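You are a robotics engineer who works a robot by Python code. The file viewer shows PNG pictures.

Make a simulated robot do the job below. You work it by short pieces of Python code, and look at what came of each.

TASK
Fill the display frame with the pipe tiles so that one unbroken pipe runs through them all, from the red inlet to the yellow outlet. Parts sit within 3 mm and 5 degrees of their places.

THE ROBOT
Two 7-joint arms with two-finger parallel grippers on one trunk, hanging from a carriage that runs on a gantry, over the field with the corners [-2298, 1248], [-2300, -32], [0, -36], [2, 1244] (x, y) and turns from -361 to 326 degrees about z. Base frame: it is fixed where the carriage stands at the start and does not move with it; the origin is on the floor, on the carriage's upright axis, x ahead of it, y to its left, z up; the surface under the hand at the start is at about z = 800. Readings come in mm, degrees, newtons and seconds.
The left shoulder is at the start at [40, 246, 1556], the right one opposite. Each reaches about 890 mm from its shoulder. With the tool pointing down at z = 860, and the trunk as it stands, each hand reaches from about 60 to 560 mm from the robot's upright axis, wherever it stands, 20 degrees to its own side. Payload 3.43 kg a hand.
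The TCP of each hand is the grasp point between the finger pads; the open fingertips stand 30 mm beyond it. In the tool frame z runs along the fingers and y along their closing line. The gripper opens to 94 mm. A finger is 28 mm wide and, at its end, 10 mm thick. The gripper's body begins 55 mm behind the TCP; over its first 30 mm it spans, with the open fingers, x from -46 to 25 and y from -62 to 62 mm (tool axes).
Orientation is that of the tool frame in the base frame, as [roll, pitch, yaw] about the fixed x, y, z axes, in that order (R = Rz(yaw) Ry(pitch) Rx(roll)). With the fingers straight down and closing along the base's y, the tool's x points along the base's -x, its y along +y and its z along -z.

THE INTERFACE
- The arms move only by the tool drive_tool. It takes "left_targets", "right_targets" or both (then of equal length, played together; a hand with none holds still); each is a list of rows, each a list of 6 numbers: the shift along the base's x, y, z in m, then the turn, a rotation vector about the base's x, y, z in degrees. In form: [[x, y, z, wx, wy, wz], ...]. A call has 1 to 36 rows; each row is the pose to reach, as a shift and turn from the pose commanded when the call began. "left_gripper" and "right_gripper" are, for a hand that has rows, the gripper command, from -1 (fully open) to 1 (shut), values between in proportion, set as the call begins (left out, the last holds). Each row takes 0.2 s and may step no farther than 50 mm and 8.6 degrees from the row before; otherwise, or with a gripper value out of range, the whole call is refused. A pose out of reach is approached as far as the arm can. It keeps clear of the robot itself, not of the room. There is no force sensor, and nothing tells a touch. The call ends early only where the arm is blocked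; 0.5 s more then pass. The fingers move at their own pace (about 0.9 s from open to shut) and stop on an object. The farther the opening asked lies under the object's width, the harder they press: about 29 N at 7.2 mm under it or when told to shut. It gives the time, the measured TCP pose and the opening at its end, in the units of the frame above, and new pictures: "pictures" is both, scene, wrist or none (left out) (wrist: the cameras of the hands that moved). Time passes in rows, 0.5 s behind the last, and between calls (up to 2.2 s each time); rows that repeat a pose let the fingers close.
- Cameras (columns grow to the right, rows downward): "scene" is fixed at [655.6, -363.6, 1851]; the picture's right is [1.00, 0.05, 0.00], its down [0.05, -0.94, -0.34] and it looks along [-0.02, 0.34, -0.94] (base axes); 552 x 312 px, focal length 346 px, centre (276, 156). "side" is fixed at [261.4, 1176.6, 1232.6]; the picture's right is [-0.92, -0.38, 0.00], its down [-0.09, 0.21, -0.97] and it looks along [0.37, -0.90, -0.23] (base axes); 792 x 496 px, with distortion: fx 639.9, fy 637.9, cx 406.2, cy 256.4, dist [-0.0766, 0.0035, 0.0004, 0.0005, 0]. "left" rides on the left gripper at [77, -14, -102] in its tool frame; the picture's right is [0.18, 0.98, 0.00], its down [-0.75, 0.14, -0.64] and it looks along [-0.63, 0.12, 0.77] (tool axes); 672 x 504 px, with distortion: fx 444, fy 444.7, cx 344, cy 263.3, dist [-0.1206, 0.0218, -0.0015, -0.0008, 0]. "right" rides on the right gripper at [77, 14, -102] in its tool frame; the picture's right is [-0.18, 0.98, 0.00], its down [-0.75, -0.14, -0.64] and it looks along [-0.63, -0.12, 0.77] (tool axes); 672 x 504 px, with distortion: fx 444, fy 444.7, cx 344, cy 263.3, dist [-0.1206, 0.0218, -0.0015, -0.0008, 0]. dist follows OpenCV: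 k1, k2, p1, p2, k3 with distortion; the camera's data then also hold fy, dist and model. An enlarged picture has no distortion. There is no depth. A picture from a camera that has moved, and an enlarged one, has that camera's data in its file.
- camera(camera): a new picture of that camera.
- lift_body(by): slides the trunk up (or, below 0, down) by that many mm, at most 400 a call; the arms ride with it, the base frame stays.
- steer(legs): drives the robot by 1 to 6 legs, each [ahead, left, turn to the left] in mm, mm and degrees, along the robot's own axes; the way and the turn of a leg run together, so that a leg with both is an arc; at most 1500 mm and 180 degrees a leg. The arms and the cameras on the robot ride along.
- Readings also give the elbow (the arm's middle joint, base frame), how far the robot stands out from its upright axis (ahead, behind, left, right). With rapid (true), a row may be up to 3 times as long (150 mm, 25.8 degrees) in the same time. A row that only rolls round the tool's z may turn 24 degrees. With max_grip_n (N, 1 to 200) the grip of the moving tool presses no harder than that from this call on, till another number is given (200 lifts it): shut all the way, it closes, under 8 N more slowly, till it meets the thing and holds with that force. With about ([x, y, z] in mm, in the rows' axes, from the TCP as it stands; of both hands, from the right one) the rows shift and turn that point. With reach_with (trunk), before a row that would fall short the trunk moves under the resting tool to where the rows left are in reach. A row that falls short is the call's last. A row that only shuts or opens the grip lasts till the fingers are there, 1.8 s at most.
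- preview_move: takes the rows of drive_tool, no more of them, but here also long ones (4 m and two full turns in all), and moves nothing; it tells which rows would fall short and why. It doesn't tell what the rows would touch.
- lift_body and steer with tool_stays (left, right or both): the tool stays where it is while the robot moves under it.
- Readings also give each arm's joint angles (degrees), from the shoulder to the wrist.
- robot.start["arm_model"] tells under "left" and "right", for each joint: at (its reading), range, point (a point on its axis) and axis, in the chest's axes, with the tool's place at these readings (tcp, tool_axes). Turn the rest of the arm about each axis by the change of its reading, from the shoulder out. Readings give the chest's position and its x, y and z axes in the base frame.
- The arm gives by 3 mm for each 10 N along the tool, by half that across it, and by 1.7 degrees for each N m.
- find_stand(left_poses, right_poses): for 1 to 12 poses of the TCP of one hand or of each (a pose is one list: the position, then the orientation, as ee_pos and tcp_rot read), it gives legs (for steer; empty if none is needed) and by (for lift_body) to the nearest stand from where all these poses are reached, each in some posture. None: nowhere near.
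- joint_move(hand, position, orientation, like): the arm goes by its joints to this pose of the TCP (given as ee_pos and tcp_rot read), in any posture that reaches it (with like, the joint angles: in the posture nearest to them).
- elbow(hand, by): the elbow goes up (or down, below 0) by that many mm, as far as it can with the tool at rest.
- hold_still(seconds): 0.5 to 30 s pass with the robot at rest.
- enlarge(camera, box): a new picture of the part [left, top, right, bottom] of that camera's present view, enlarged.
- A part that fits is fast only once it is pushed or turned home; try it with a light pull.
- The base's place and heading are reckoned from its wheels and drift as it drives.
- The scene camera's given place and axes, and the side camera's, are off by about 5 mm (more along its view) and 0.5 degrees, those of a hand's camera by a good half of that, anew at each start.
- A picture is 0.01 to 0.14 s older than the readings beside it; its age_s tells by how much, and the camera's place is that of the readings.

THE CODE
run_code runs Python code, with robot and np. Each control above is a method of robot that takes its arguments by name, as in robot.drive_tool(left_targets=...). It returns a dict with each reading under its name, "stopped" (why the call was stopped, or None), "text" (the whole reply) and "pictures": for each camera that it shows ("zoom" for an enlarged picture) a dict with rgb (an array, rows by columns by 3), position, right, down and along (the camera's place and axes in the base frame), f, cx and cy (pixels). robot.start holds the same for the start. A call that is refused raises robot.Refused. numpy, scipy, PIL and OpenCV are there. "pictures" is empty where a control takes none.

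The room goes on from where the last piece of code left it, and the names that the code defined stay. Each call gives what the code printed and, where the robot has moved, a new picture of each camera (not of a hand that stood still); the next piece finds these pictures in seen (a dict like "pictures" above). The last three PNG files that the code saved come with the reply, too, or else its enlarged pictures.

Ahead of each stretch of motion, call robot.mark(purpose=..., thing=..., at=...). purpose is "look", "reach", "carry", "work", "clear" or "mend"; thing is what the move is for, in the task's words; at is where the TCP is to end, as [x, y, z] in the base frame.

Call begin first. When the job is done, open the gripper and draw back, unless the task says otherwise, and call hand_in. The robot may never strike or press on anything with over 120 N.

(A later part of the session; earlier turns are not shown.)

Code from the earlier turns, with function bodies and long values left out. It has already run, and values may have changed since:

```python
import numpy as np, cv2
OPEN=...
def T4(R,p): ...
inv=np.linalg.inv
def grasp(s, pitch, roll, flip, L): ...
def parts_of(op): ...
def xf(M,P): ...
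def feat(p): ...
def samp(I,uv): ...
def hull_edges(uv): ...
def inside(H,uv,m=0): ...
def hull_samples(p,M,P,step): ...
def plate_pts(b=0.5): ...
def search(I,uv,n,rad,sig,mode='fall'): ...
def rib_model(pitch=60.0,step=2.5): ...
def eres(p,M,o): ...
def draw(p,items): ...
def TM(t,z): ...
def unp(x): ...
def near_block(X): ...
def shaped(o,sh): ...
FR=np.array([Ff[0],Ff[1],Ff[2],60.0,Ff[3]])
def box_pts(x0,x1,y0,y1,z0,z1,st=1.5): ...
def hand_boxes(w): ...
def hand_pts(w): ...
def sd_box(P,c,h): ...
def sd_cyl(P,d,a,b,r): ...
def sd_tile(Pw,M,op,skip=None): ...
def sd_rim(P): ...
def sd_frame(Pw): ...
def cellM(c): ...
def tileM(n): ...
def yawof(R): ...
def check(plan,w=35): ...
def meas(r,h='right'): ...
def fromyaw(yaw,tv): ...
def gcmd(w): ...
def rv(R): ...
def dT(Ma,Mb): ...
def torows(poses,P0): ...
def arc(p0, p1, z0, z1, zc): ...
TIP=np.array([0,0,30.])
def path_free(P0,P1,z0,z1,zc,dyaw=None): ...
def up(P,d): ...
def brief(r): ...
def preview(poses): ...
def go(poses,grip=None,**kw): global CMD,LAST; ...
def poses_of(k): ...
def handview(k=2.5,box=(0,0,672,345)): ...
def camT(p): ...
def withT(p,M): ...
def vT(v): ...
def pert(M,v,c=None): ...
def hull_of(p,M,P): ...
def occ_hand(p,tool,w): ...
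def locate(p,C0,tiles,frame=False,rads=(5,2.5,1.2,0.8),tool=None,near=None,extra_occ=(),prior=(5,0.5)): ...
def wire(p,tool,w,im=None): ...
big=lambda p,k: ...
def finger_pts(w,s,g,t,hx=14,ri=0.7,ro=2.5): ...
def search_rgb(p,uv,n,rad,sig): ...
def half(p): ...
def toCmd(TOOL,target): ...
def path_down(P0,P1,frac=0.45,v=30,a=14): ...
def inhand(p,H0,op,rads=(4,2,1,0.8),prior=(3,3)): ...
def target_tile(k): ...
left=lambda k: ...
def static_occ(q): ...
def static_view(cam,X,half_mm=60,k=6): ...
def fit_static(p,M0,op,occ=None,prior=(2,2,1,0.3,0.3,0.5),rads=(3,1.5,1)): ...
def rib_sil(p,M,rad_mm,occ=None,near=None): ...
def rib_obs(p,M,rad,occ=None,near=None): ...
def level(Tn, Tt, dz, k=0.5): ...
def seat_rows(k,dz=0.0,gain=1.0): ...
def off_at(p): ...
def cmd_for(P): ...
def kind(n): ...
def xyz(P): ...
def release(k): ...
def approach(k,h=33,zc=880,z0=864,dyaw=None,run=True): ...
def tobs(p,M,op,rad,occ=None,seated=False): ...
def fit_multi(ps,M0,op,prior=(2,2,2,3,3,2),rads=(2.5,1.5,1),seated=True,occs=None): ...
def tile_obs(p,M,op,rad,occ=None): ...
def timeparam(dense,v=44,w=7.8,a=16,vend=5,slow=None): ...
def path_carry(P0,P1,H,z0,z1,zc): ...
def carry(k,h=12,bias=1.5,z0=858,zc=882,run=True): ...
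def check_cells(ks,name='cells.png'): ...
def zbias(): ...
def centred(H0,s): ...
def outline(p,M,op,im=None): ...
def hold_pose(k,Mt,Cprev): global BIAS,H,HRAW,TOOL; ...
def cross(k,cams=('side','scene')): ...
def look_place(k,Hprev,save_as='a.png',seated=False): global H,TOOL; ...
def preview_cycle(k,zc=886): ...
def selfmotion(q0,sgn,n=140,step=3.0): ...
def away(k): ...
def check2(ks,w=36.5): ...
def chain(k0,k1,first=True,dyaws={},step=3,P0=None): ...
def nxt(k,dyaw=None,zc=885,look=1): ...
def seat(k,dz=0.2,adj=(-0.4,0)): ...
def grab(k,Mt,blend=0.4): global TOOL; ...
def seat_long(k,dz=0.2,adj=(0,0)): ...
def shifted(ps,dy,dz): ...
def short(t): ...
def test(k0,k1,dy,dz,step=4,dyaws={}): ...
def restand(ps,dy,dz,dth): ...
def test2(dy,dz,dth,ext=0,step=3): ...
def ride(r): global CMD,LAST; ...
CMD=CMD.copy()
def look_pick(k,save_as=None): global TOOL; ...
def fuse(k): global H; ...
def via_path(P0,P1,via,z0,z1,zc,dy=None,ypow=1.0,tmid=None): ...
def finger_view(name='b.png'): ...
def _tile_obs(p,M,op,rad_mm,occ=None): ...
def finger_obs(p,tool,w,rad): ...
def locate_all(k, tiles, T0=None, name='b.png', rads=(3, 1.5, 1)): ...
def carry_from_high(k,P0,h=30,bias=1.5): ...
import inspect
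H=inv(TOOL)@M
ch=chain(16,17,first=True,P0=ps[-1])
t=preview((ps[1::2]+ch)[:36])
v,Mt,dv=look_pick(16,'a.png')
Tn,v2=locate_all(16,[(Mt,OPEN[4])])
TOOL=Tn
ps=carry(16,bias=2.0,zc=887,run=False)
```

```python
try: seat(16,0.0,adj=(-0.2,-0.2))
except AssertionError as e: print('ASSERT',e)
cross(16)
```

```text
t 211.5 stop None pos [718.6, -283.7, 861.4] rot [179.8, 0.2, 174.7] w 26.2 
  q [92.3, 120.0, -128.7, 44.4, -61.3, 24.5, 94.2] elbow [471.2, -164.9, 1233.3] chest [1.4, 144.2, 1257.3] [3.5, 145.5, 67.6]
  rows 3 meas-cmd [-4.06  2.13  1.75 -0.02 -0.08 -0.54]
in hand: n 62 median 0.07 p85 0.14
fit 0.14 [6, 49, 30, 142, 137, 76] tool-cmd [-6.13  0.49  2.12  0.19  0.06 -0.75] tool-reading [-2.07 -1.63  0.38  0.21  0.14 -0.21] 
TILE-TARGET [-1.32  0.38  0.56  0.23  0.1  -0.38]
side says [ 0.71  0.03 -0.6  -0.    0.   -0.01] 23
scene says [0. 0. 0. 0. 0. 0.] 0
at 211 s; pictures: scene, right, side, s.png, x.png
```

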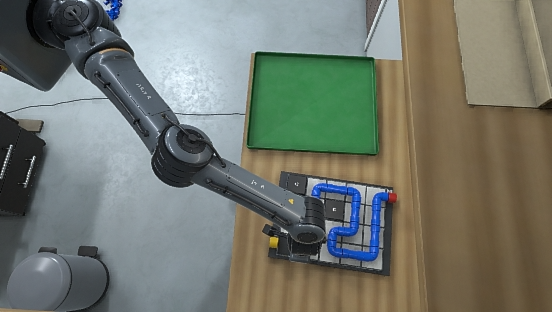

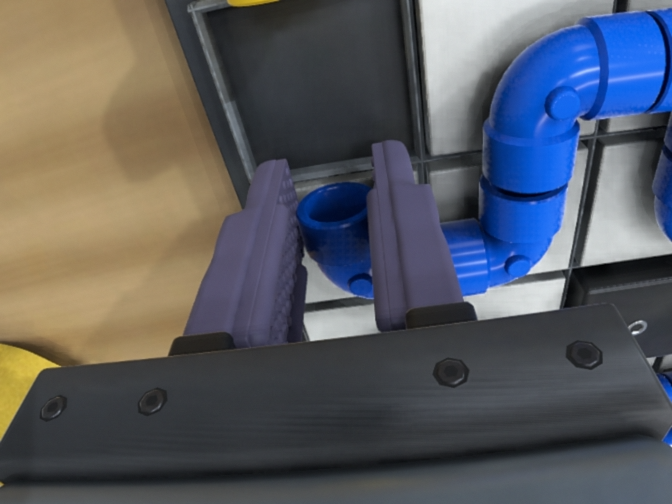

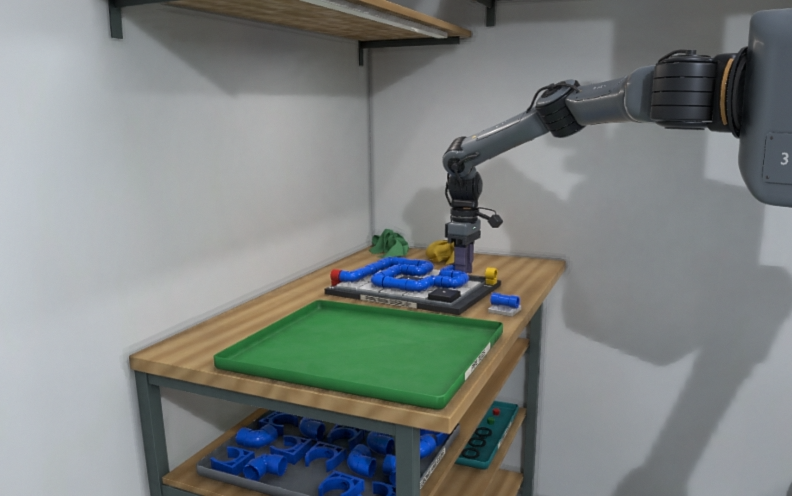

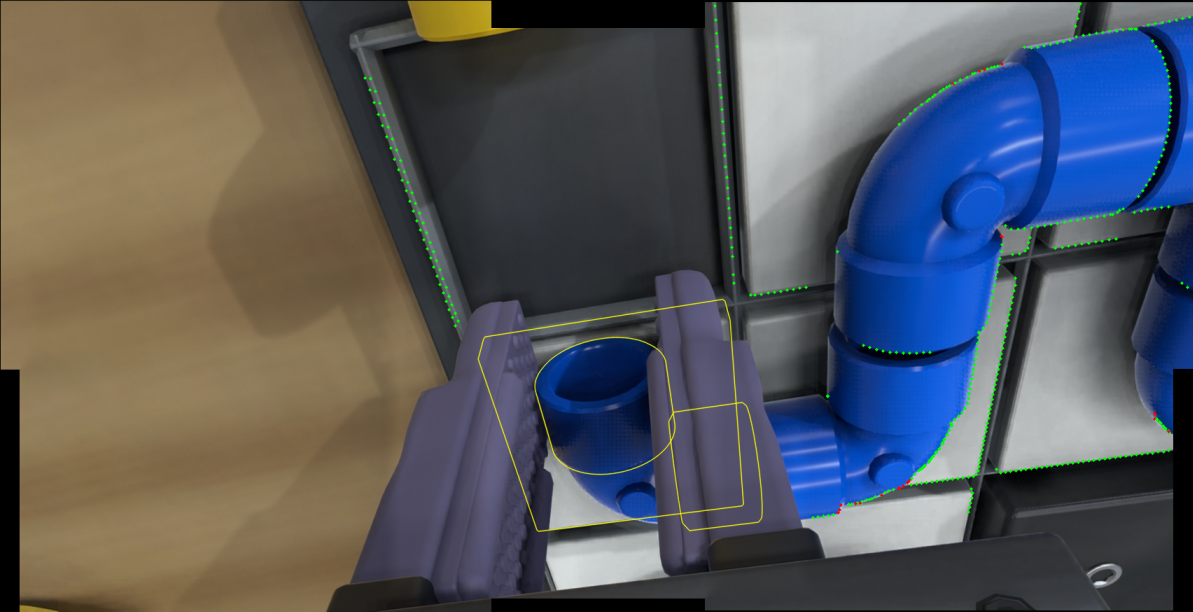

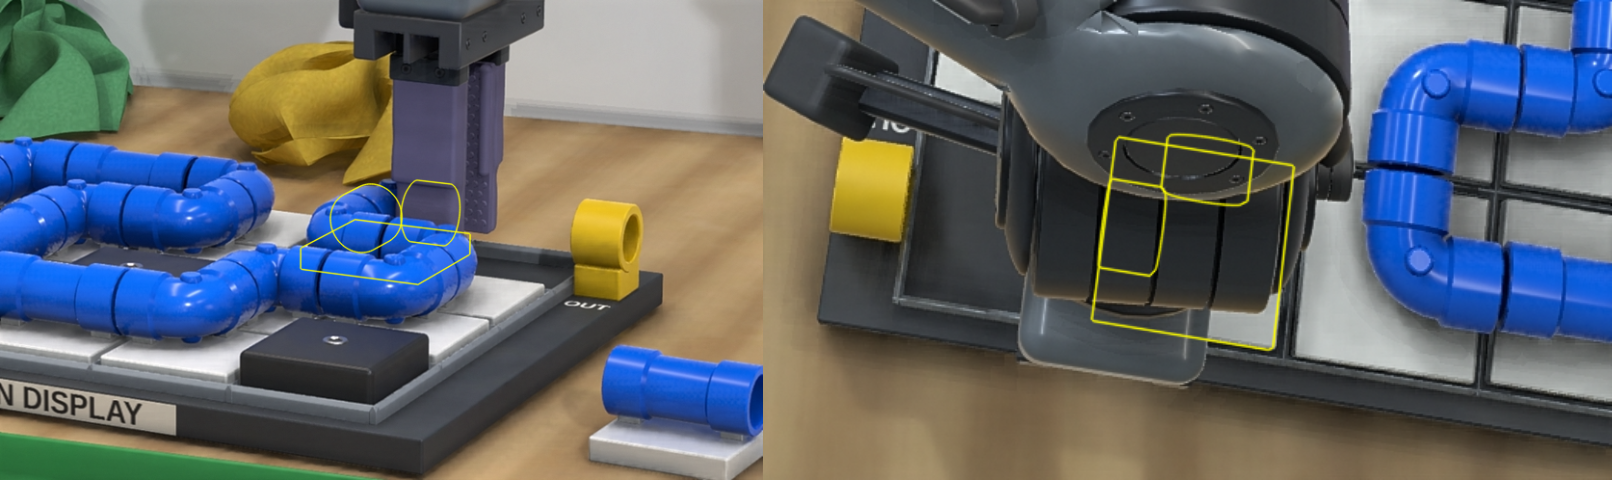

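```python
print(FR);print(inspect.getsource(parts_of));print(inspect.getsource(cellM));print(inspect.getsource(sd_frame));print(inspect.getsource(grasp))
print(np.linalg.norm(cellM((0,3))[:3,3]-cellM((1,3))[:3,3]))
for a in parts_of(OPEN[17]): print(np.round(a.min(0),1),np.round(a.max(0),1))
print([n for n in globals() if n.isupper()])
```

```text
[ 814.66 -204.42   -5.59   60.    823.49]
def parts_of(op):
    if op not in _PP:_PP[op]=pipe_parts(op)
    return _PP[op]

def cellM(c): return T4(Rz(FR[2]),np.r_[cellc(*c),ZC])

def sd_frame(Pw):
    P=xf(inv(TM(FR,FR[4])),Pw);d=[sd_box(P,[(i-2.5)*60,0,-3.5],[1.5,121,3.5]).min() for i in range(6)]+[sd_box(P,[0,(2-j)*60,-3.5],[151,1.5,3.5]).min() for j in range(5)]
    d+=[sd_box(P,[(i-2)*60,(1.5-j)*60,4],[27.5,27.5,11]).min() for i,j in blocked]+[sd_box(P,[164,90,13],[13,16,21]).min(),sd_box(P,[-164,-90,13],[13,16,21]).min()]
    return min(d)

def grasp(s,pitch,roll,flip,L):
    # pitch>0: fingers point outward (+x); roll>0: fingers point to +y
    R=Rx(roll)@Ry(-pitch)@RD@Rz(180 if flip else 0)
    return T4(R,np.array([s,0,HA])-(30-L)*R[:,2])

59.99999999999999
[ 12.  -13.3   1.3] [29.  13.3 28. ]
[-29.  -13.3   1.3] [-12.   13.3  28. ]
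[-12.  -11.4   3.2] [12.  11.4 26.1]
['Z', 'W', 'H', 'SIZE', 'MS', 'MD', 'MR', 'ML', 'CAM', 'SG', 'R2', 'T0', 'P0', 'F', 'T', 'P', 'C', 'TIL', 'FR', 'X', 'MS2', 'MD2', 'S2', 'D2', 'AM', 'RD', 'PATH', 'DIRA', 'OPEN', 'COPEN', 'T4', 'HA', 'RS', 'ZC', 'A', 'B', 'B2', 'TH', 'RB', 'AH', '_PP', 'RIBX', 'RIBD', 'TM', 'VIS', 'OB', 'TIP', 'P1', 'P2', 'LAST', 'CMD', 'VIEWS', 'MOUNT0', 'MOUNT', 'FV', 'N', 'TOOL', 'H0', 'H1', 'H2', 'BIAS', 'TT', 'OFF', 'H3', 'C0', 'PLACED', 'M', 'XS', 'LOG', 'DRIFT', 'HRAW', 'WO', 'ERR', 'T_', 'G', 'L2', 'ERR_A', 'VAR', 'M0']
at 211 s; pictures: none, as the robot has not moved
```

```python
P=CMD.copy();P[:3,3]+=[1.3,-0.2,-0.3]
go([P]);v=look_place(16,H,None,True)
assert abs(v['d'][2])<1.5 and np.abs(v['d'][:2]).max()<1.6
release(16)
ps=approach(17,zc=887,z0=868,run=False)
print([xyz(P@T4(np.eye(3),TIP)) for P in ps])
ch=chain(17,17,first=True,P0=ps[-1]);print(len(ch));t=preview((ps+ch)[:36]);print(t)
```

```text
t 211.9 stop None pos [719.8, -286.2, 861.4] rot [179.9, 0.1, 174.7] w 26.2 
  q [92.6, 119.4, -129.5, 43.5, -61.2, 25.2, 94.0] elbow [470.2, -161.8, 1230.5] chest [1.4, 144.3, 1257.3] [3.5, 145.5, 67.6]
  rows 1 meas-cmd [-4.16 -0.17  2.05 -0.11  0.03 -0.54]
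in hand: n 62 median 0.09 p85 0.15
fit 0.13 [7, 42, 27, 135, 137, 77] tool-cmd [-6.37 -0.23  2.36  0.17  0.14 -0.78] tool-reading [-2.2  -0.06  0.31  0.27  0.11 -0.24] 
TILE-TARGET [-0.3  -0.57  0.46  0.2   0.18 -0.41]
t 212.7 stop None pos [718.3, -285.3, 859.6] rot [179.9, 0.1, 174.7] w 32.0 
  q [92.9, 119.3, -129.9, 43.2, -61.1, 25.3, 94.0] elbow [470.6, -160.8, 1230.2] chest [1.4, 144.2, 1257.2] [3.5, 145.5, 67.6]
  rows 1 meas-cmd [-5.66  0.73  0.25 -0.11  0.03 -0.54]
9 every row is in reach
[[724.0, -286.0, 846.0], [722.0, -283.0, 878.0], [696.0, -253.0, 887.0], [668.0, -220.0, 887.0], [640.0, -188.0, 887.0], [613.0, -156.0, 887.0], [594.0, -134.0, 876.0], [590.0, -129.0, 856.0], [590.0, -129.0, 846.0]]
5
every row is in reach
at 213 s; pictures: scene, right, side, 1277_zoom.png, 1278_zoom.png, 1279_zoom.png
```

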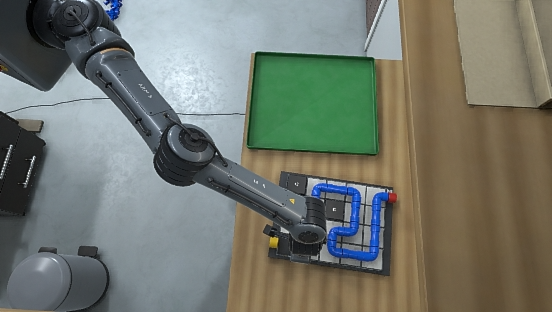

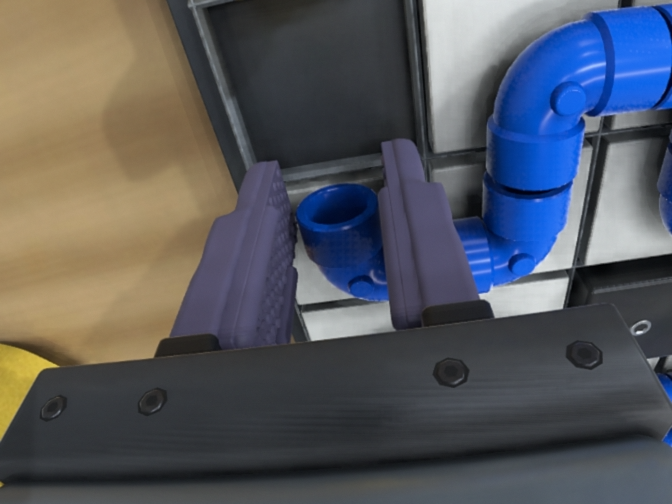

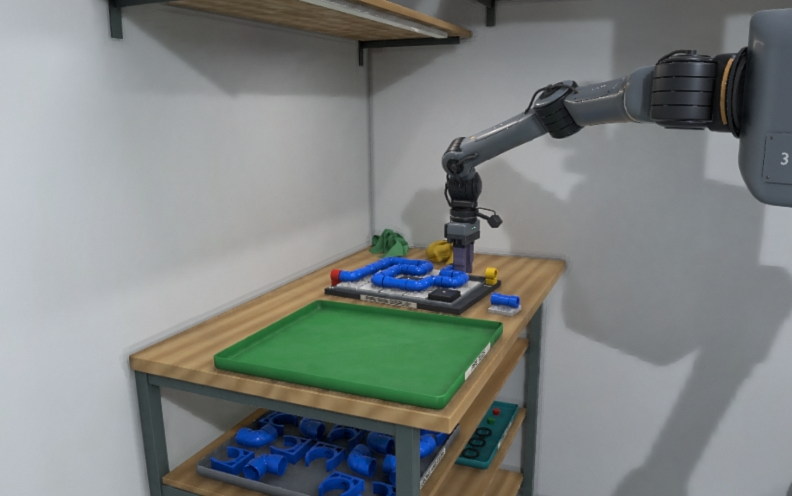

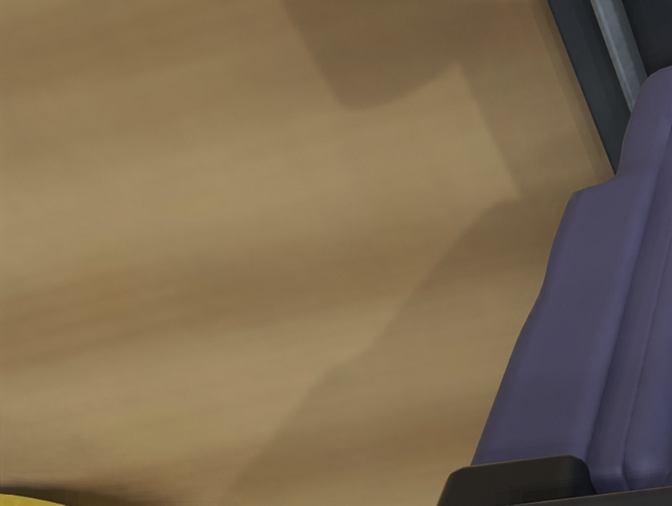

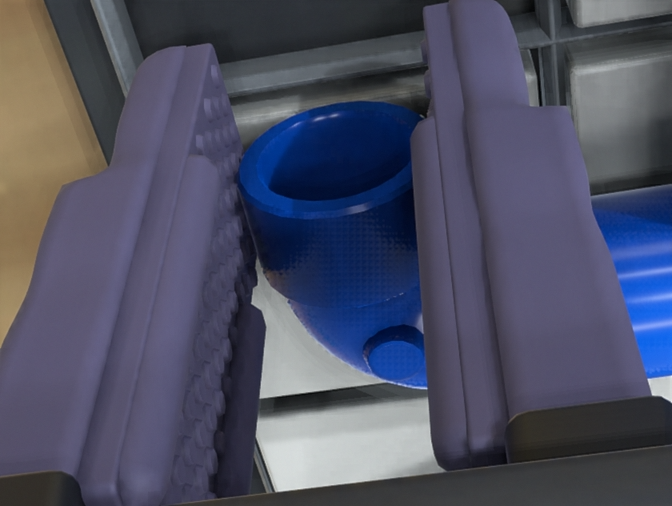

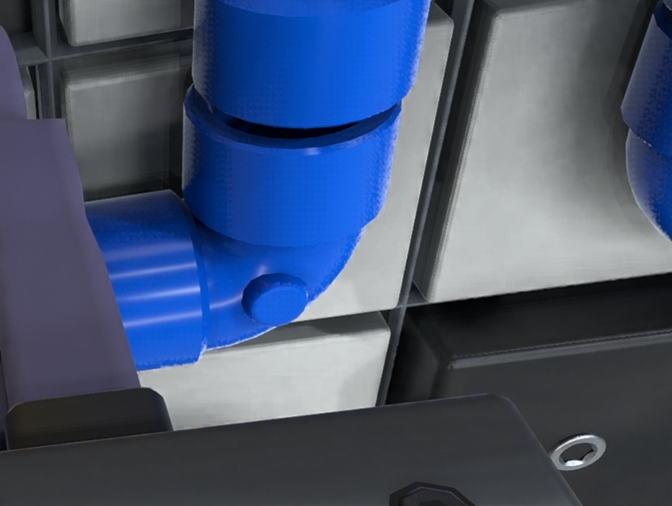

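```python
approach(17,zc=887,z0=868);v,Mt,dv=look_pick(17,'a.png');m=check_cells([15,16]);Tn,v2=locate_all(17,[(Mt,OPEN[17])]);print(dT(TOOL,Tn))
```

```text
9 every row is in reach
t 215.1 stop None pos [586.3, -127.3, 875.2] rot [179.8, 0.4, 172.0] w 32.0 
  q [69.6, 138.6, -115.3, 108.4, -48.3, 3.1, 133.1] elbow [385.7, -212.3, 1327.8] chest [1.1, 145.0, 1259.5] [3.5, 145.5, 67.6]
  rows 9 meas-cmd [-4.17  1.78 -0.96  0.14 -0.42 -0.07]
fit 0.08 280 tool-cmd [-5.2   0.82  1.95 -0.01 -0.38 -0.23] tool-reading [-1.03 -0.95  2.91 -0.15  0.05 -0.16] 
tile vs map [ 0.    0.    0.    0.   -0.    0.04] 274 tool-target [ 0.57 -0.08 33.62 -0.01 -0.38 -0.23]
cell (1, 2) dx dy dz [ 0.26 -0.85  0.26] rot [-0.2  -0.01  0.53] [192, 57] 0.07
cell (1, 3) dx dy dz [ 0.5  -0.84 -0.13] rot [-0.4   0.15  0.03] [210, 62] 0.12
tool-reading [-0.98 -1.06  2.6  -0.08  0.02 -0.13] tool-cmd [-5.15  0.72  1.65  0.06 -0.4  -0.2 ] [117, 6] [274] res 0.09
[ 0.05 -0.1  -0.31  0.08 -0.02  0.03]
at 215 s; pictures: scene, right, side, a.png, cells.png, b.png
```

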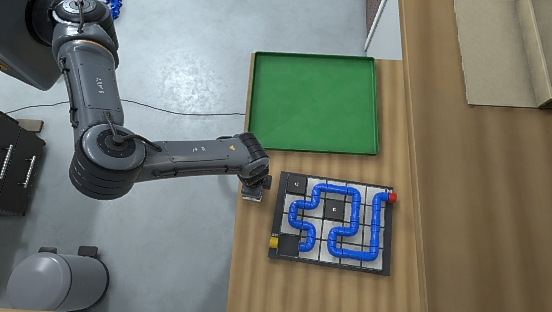

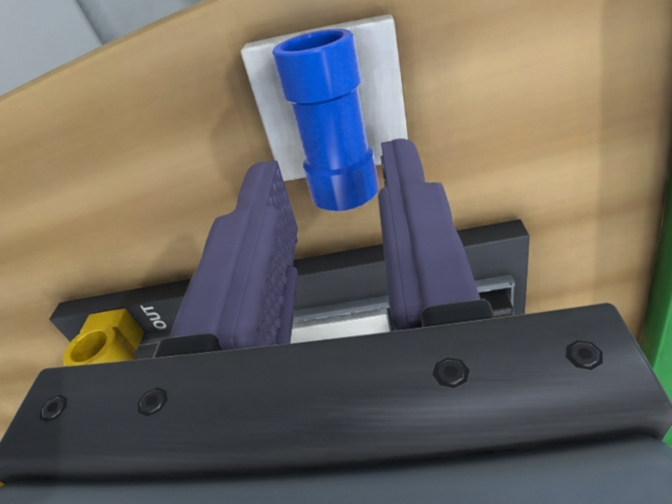

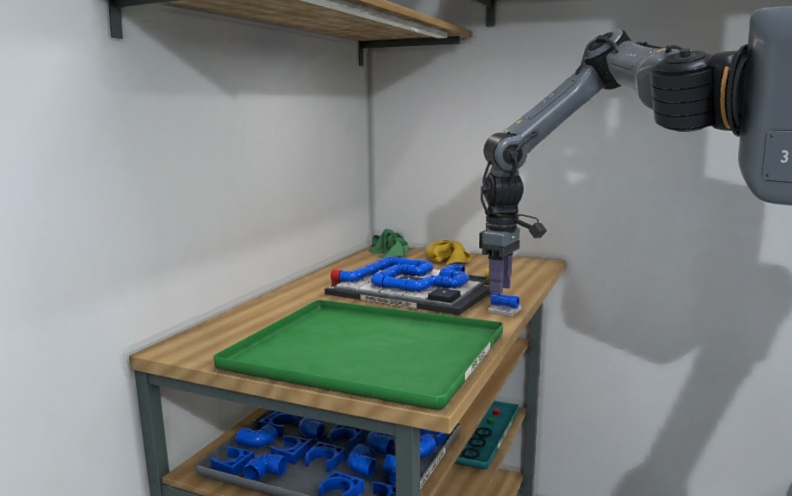

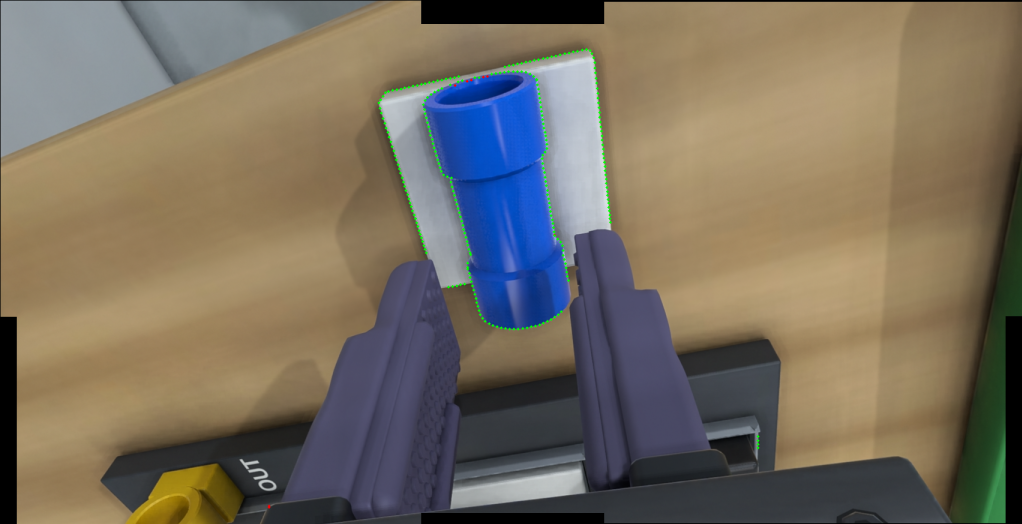

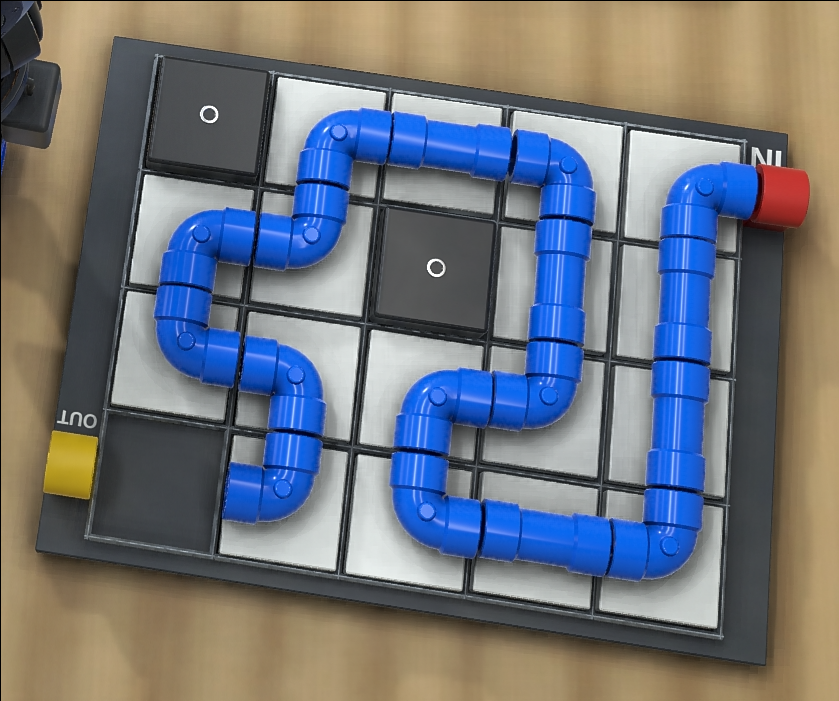

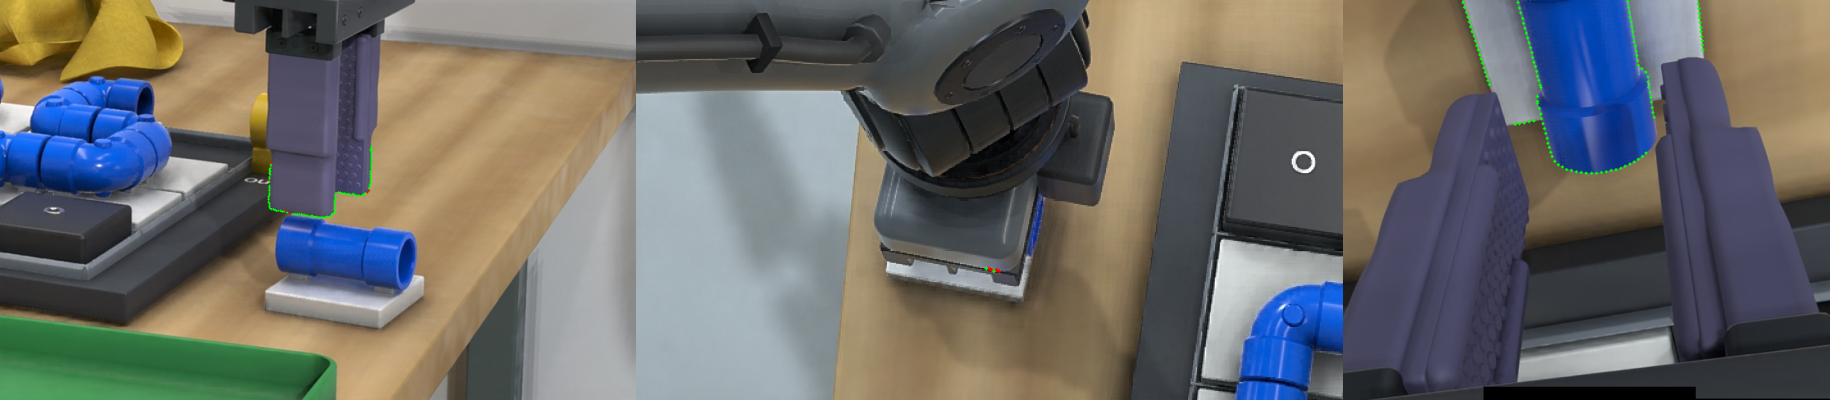

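```python
TOOL=Tn
grab(17,Mt)
ps=carry(17,h=30,bias=0,zc=888,run=False);print([xyz(P@H) for P in ps])
v=carry(17,h=30,bias=0,zc=888);cross(17);M=fuse(17)
```

```text
t 216.1 stop None pos [585.8, -128.0, 843.3] rot [-179.9, -0.2, 172.0] w 32.0 
  q [72.7, 135.3, -121.1, 105.0, -45.3, 1.9, 132.6] elbow [399.1, -210.0, 1310.2] chest [0.9, 144.9, 1259.5] [3.5, 145.5, 67.6]
  rows 3 meas-cmd [-4.3   0.96 -1.01 -0.01 -0.19 -0.31]
fit 0.05 218 tool-cmd [-4.93  0.61  1.25  0.1   0.01 -0.45] tool-reading [-0.64 -0.35  2.26  0.11  0.2  -0.14] 
tile vs map [ 0.    0.02 -0.    0.   -0.    0.06] 218 tool-target [ 0.47 -0.17  1.07  0.04  0.41 -0.21]
t 216.9 stop None pos [585.8, -127.9, 843.3] rot [-179.9, -0.1, 172.0] w 25.7 
  q [72.7, 135.3, -121.1, 105.0, -45.3, 1.9, 132.6] elbow [399.1, -210.0, 1310.2] chest [0.9, 144.9, 1259.5] [3.5, 145.5, 67.6]
  rows 1 meas-cmd [-4.3   1.06 -1.01 -0.02 -0.28 -0.31]
hand moved [0. 0. 0. 0. 0. 0.] 0
tile moved [-0.03 -0.08 -0.   -0.   -0.   -0.07] vs centred [-0.03 -0.02 -0.   -0.   -0.    0.19] 211 res 0.06
10 every row is in reach
[[577.0, -127.0, 826.0], [577.0, -127.0, 859.0], [593.0, -148.0, 887.0], [618.0, -182.0, 888.0], [643.0, -217.0, 888.0], [667.0, -248.0, 888.0], [684.0, -271.0, 886.0], [692.0, -282.0, 875.0], [692.0, -283.0, 864.0], [692.0, -283.0, 855.0]]
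10 every row is in reach
t 219.3 stop None pos [699.9, -282.4, 889.6] rot [179.8, -0.5, 174.0] w 25.7 
  q [70.3, 122.6, -125.2, 60.8, -46.4, 32.7, 111.6] elbow [462.4, -170.8, 1297.2] chest [0.0, 145.7, 1258.1] [3.5, 145.5, 67.6]
  rows 10 meas-cmd [-5.15  1.5  -0.41  0.23  0.06 -0.23]
in hand: n 148 median 0.09 p85 0.23
fit 0.12 [12, 14, 104, 80, 153, 134, 42, 26] tool-cmd [-6.14  0.95  1.03 -0.19  0.11 -0.68] tool-reading [-0.99 -0.55  1.44 -0.41  0.05 -0.45] 
TILE-TARGET [-0.56  0.67 29.65 -0.19  0.11 -0.68]
side says [-0.42 -0.14  0.15  1.6   0.45  0.92] 124
scene says [-0.3  -0.58 -0.   -0.   -0.    0.22] 69
fused shift [-0.45 -0.12  0.22  1.36  0.49  0.85] [124, 70] TILE-TARGET [-1.01  0.55 29.87  1.18  0.6   0.17]
at 219 s; pictures: scene, right, side, g.png, a.png, x.png
```

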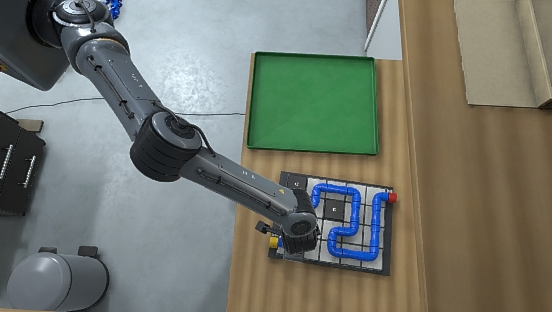

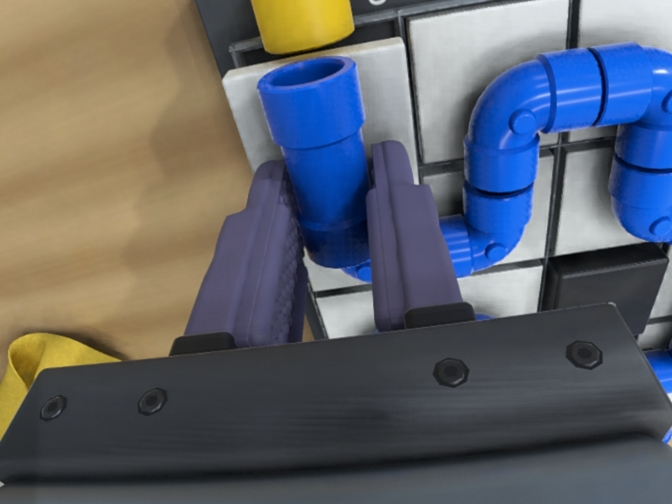

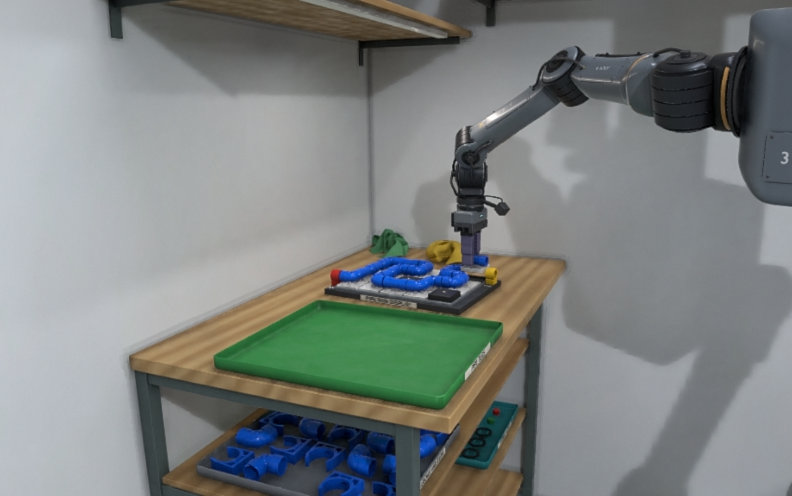

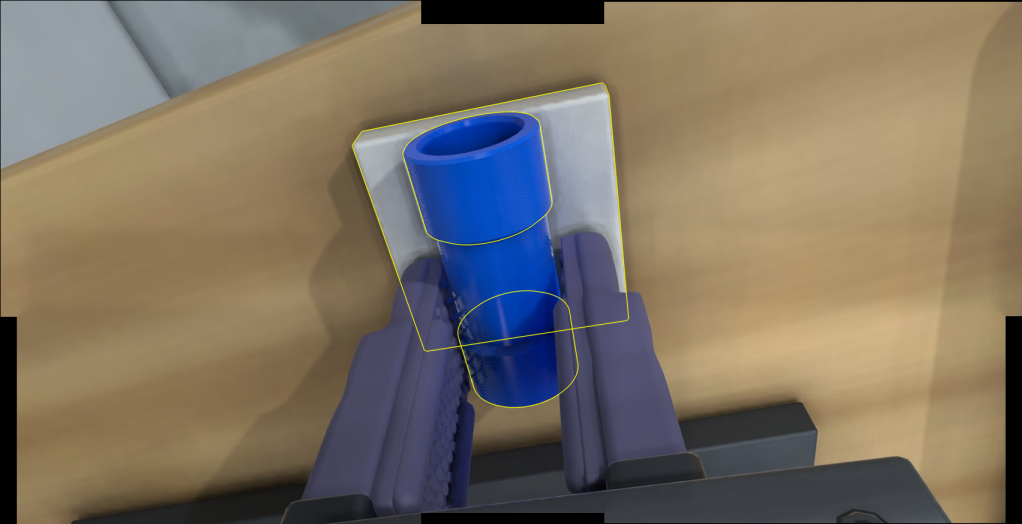

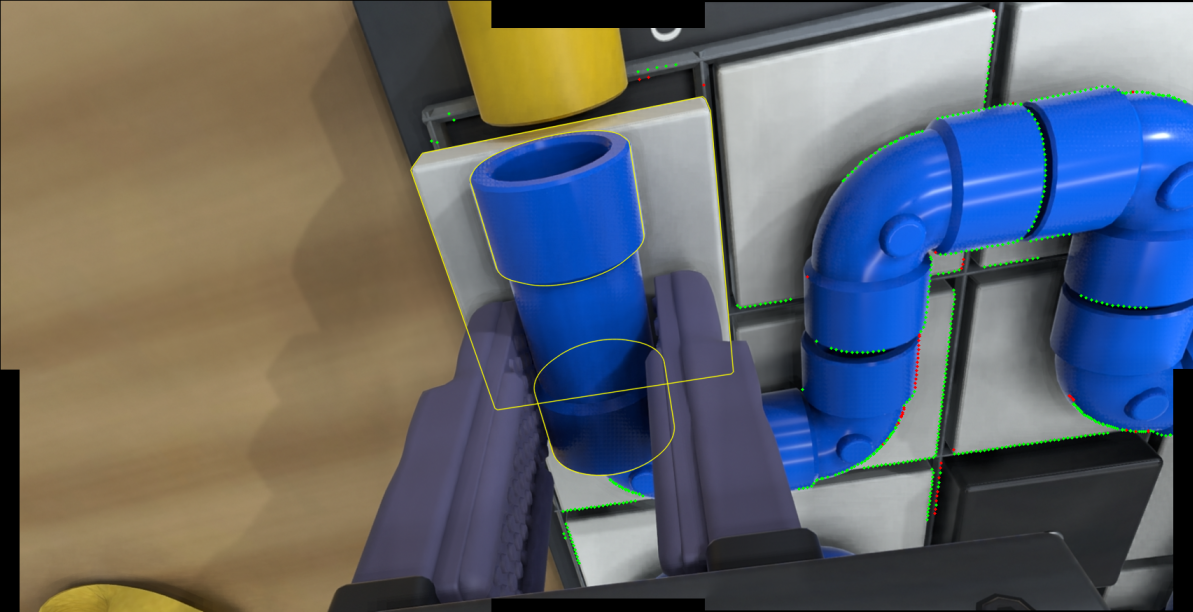

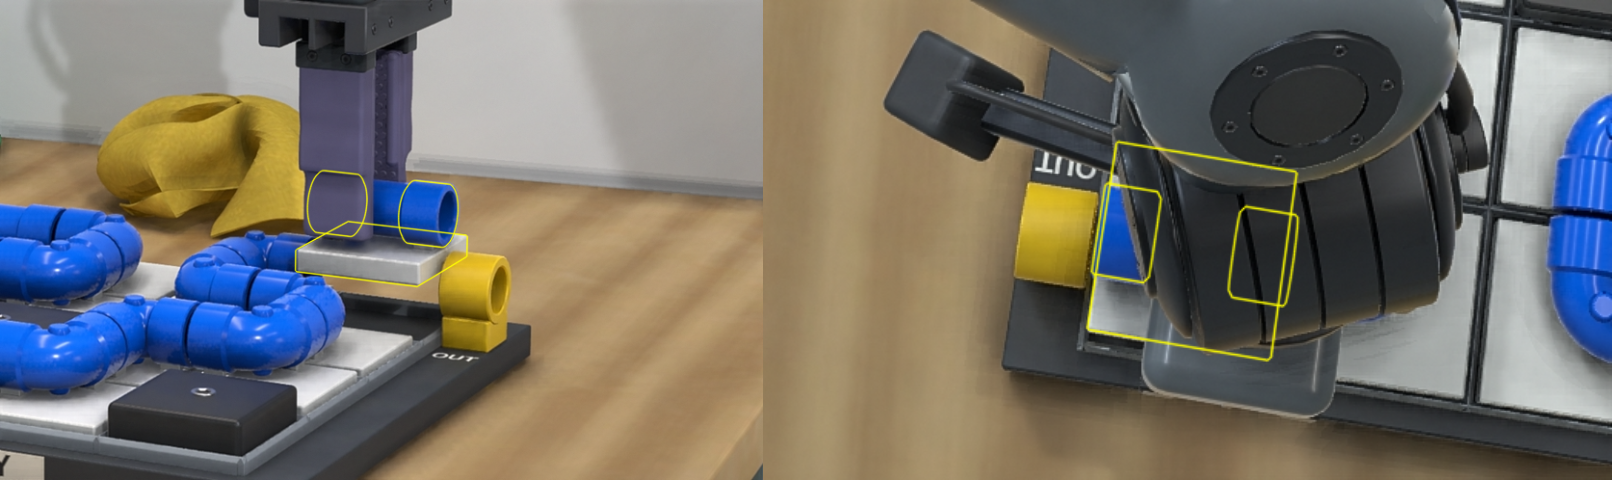

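```python
Tn=TOOL@H;Tt=target_tile(17);h=Tn[2,3]-Tt[2,3];rows=[]
for z in (h-4,h-11,11):
    P=toCmd(TOOL,level(Tn,Tt,z)@inv(H));P[:2,3]+=[0.35,0.1];rows.append(P)
assert 'every row is in reach' in preview(rows+[up(rows[-1],-12)])
go(rows);v=look_place(17,H);cross(17)
```

```text
t 220.4 stop None pos [703.2, -281.9, 871.4] rot [179.9, -0.2, 174.7] w 25.7 
  q [74.0, 121.2, -129.6, 58.9, -44.3, 32.3, 111.4] elbow [460.6, -166.9, 1280.7] chest [0.1, 145.6, 1258.1] [3.5, 145.5, 67.6]
  rows 3 meas-cmd [-2.74  2.48  0.04  0.01 -0.17 -0.21]
in hand: n 115 median 0.09 p85 0.22
fit 0.13 [3, 88, 46, 138, 122, 62, 13] tool-cmd [-4.92  1.54  0.67 -0.2  -0.18 -0.53] tool-reading [-2.18 -0.94  0.63 -0.2  -0.01 -0.32] 
TILE-TARGET [ 1.74  0.65 10.57 -0.1  -0.23  0.15]
side says [-0.19 -0.03  0.09  0.67 -0.01  0.02] 71
scene says [-0.2  -0.56 -0.    0.   -0.    0.01] 70
at 220 s; pictures: scene, right, side, a.png, x.png
```

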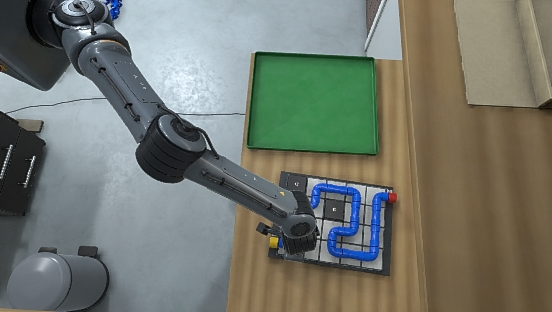

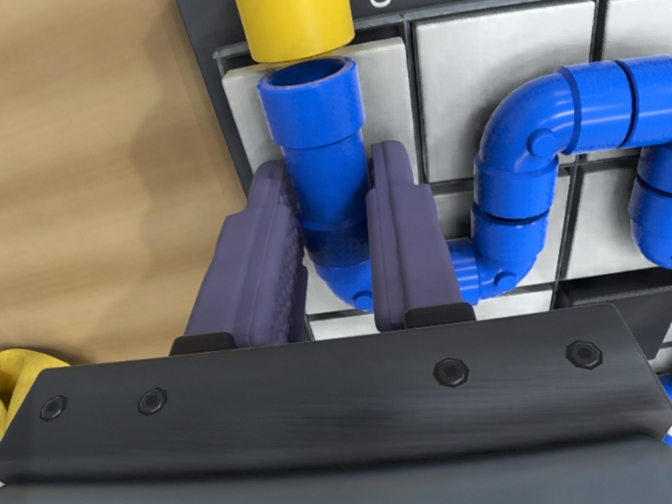

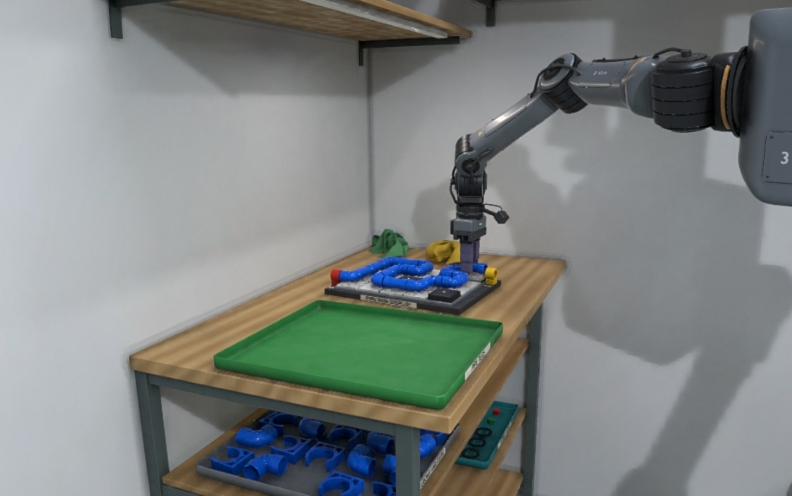

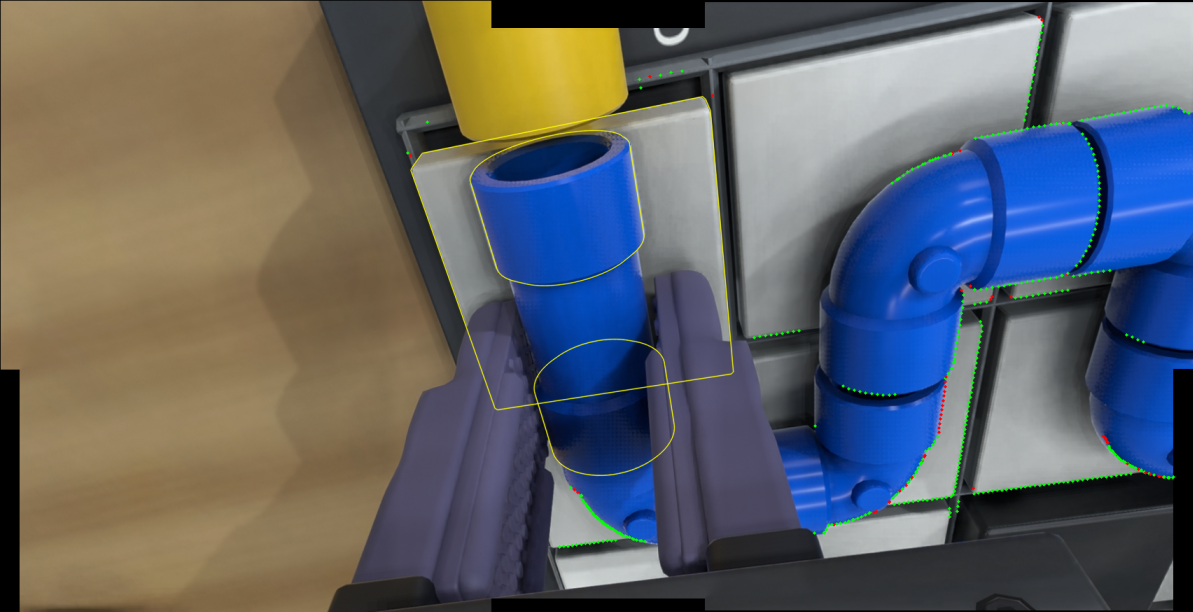

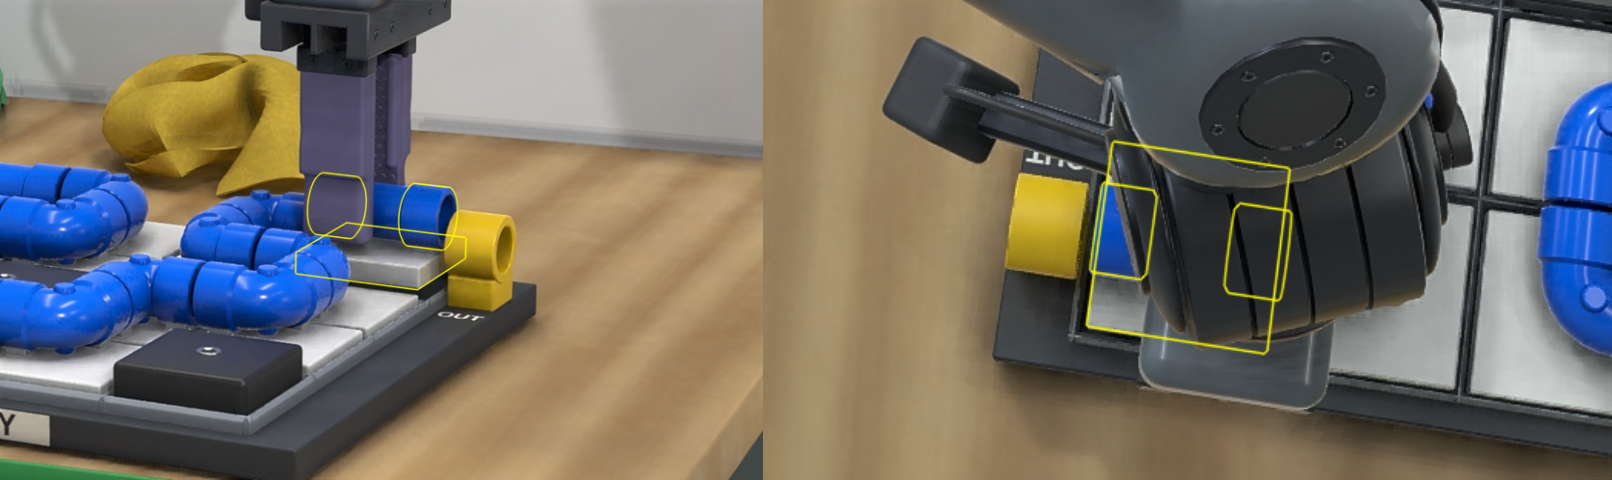

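```python
try: seat(17,0.1,adj=(0.3,0.1))
except AssertionError as e: print('ASSERT',e)
cross(17)
```

```text
t 221.2 stop None pos [699.8, -284.5, 860.9] rot [179.7, -0.1, 174.6] w 25.7 
  q [76.1, 120.8, -132.0, 58.0, -43.5, 32.2, 111.5] elbow [465.8, -167.7, 1275.3] chest [0.0, 145.7, 1258.1] [3.5, 145.5, 67.6]
  rows 3 meas-cmd [-4.76  0.49  0.03  0.14 -0.4  -0.16]
in hand: n 123 median 0.09 p85 0.22
fit 0.13 [19, 36, 141, 77, 26, 36] tool-cmd [-6.1   0.59  0.83  0.33 -0.2  -0.55] tool-reading [-1.34  0.09  0.8   0.19  0.21 -0.39] 
TILE-TARGET [-0.87 -0.53  0.27  0.47 -0.14 -0.02]
side says [-0.05 -0.02  0.21 -0.   -0.01 -0.  ] 28
scene says [ 0.36 -0.27 -0.    0.   -0.   -0.01] 50
at 221 s; pictures: scene, right, side, s.png, x.png
```

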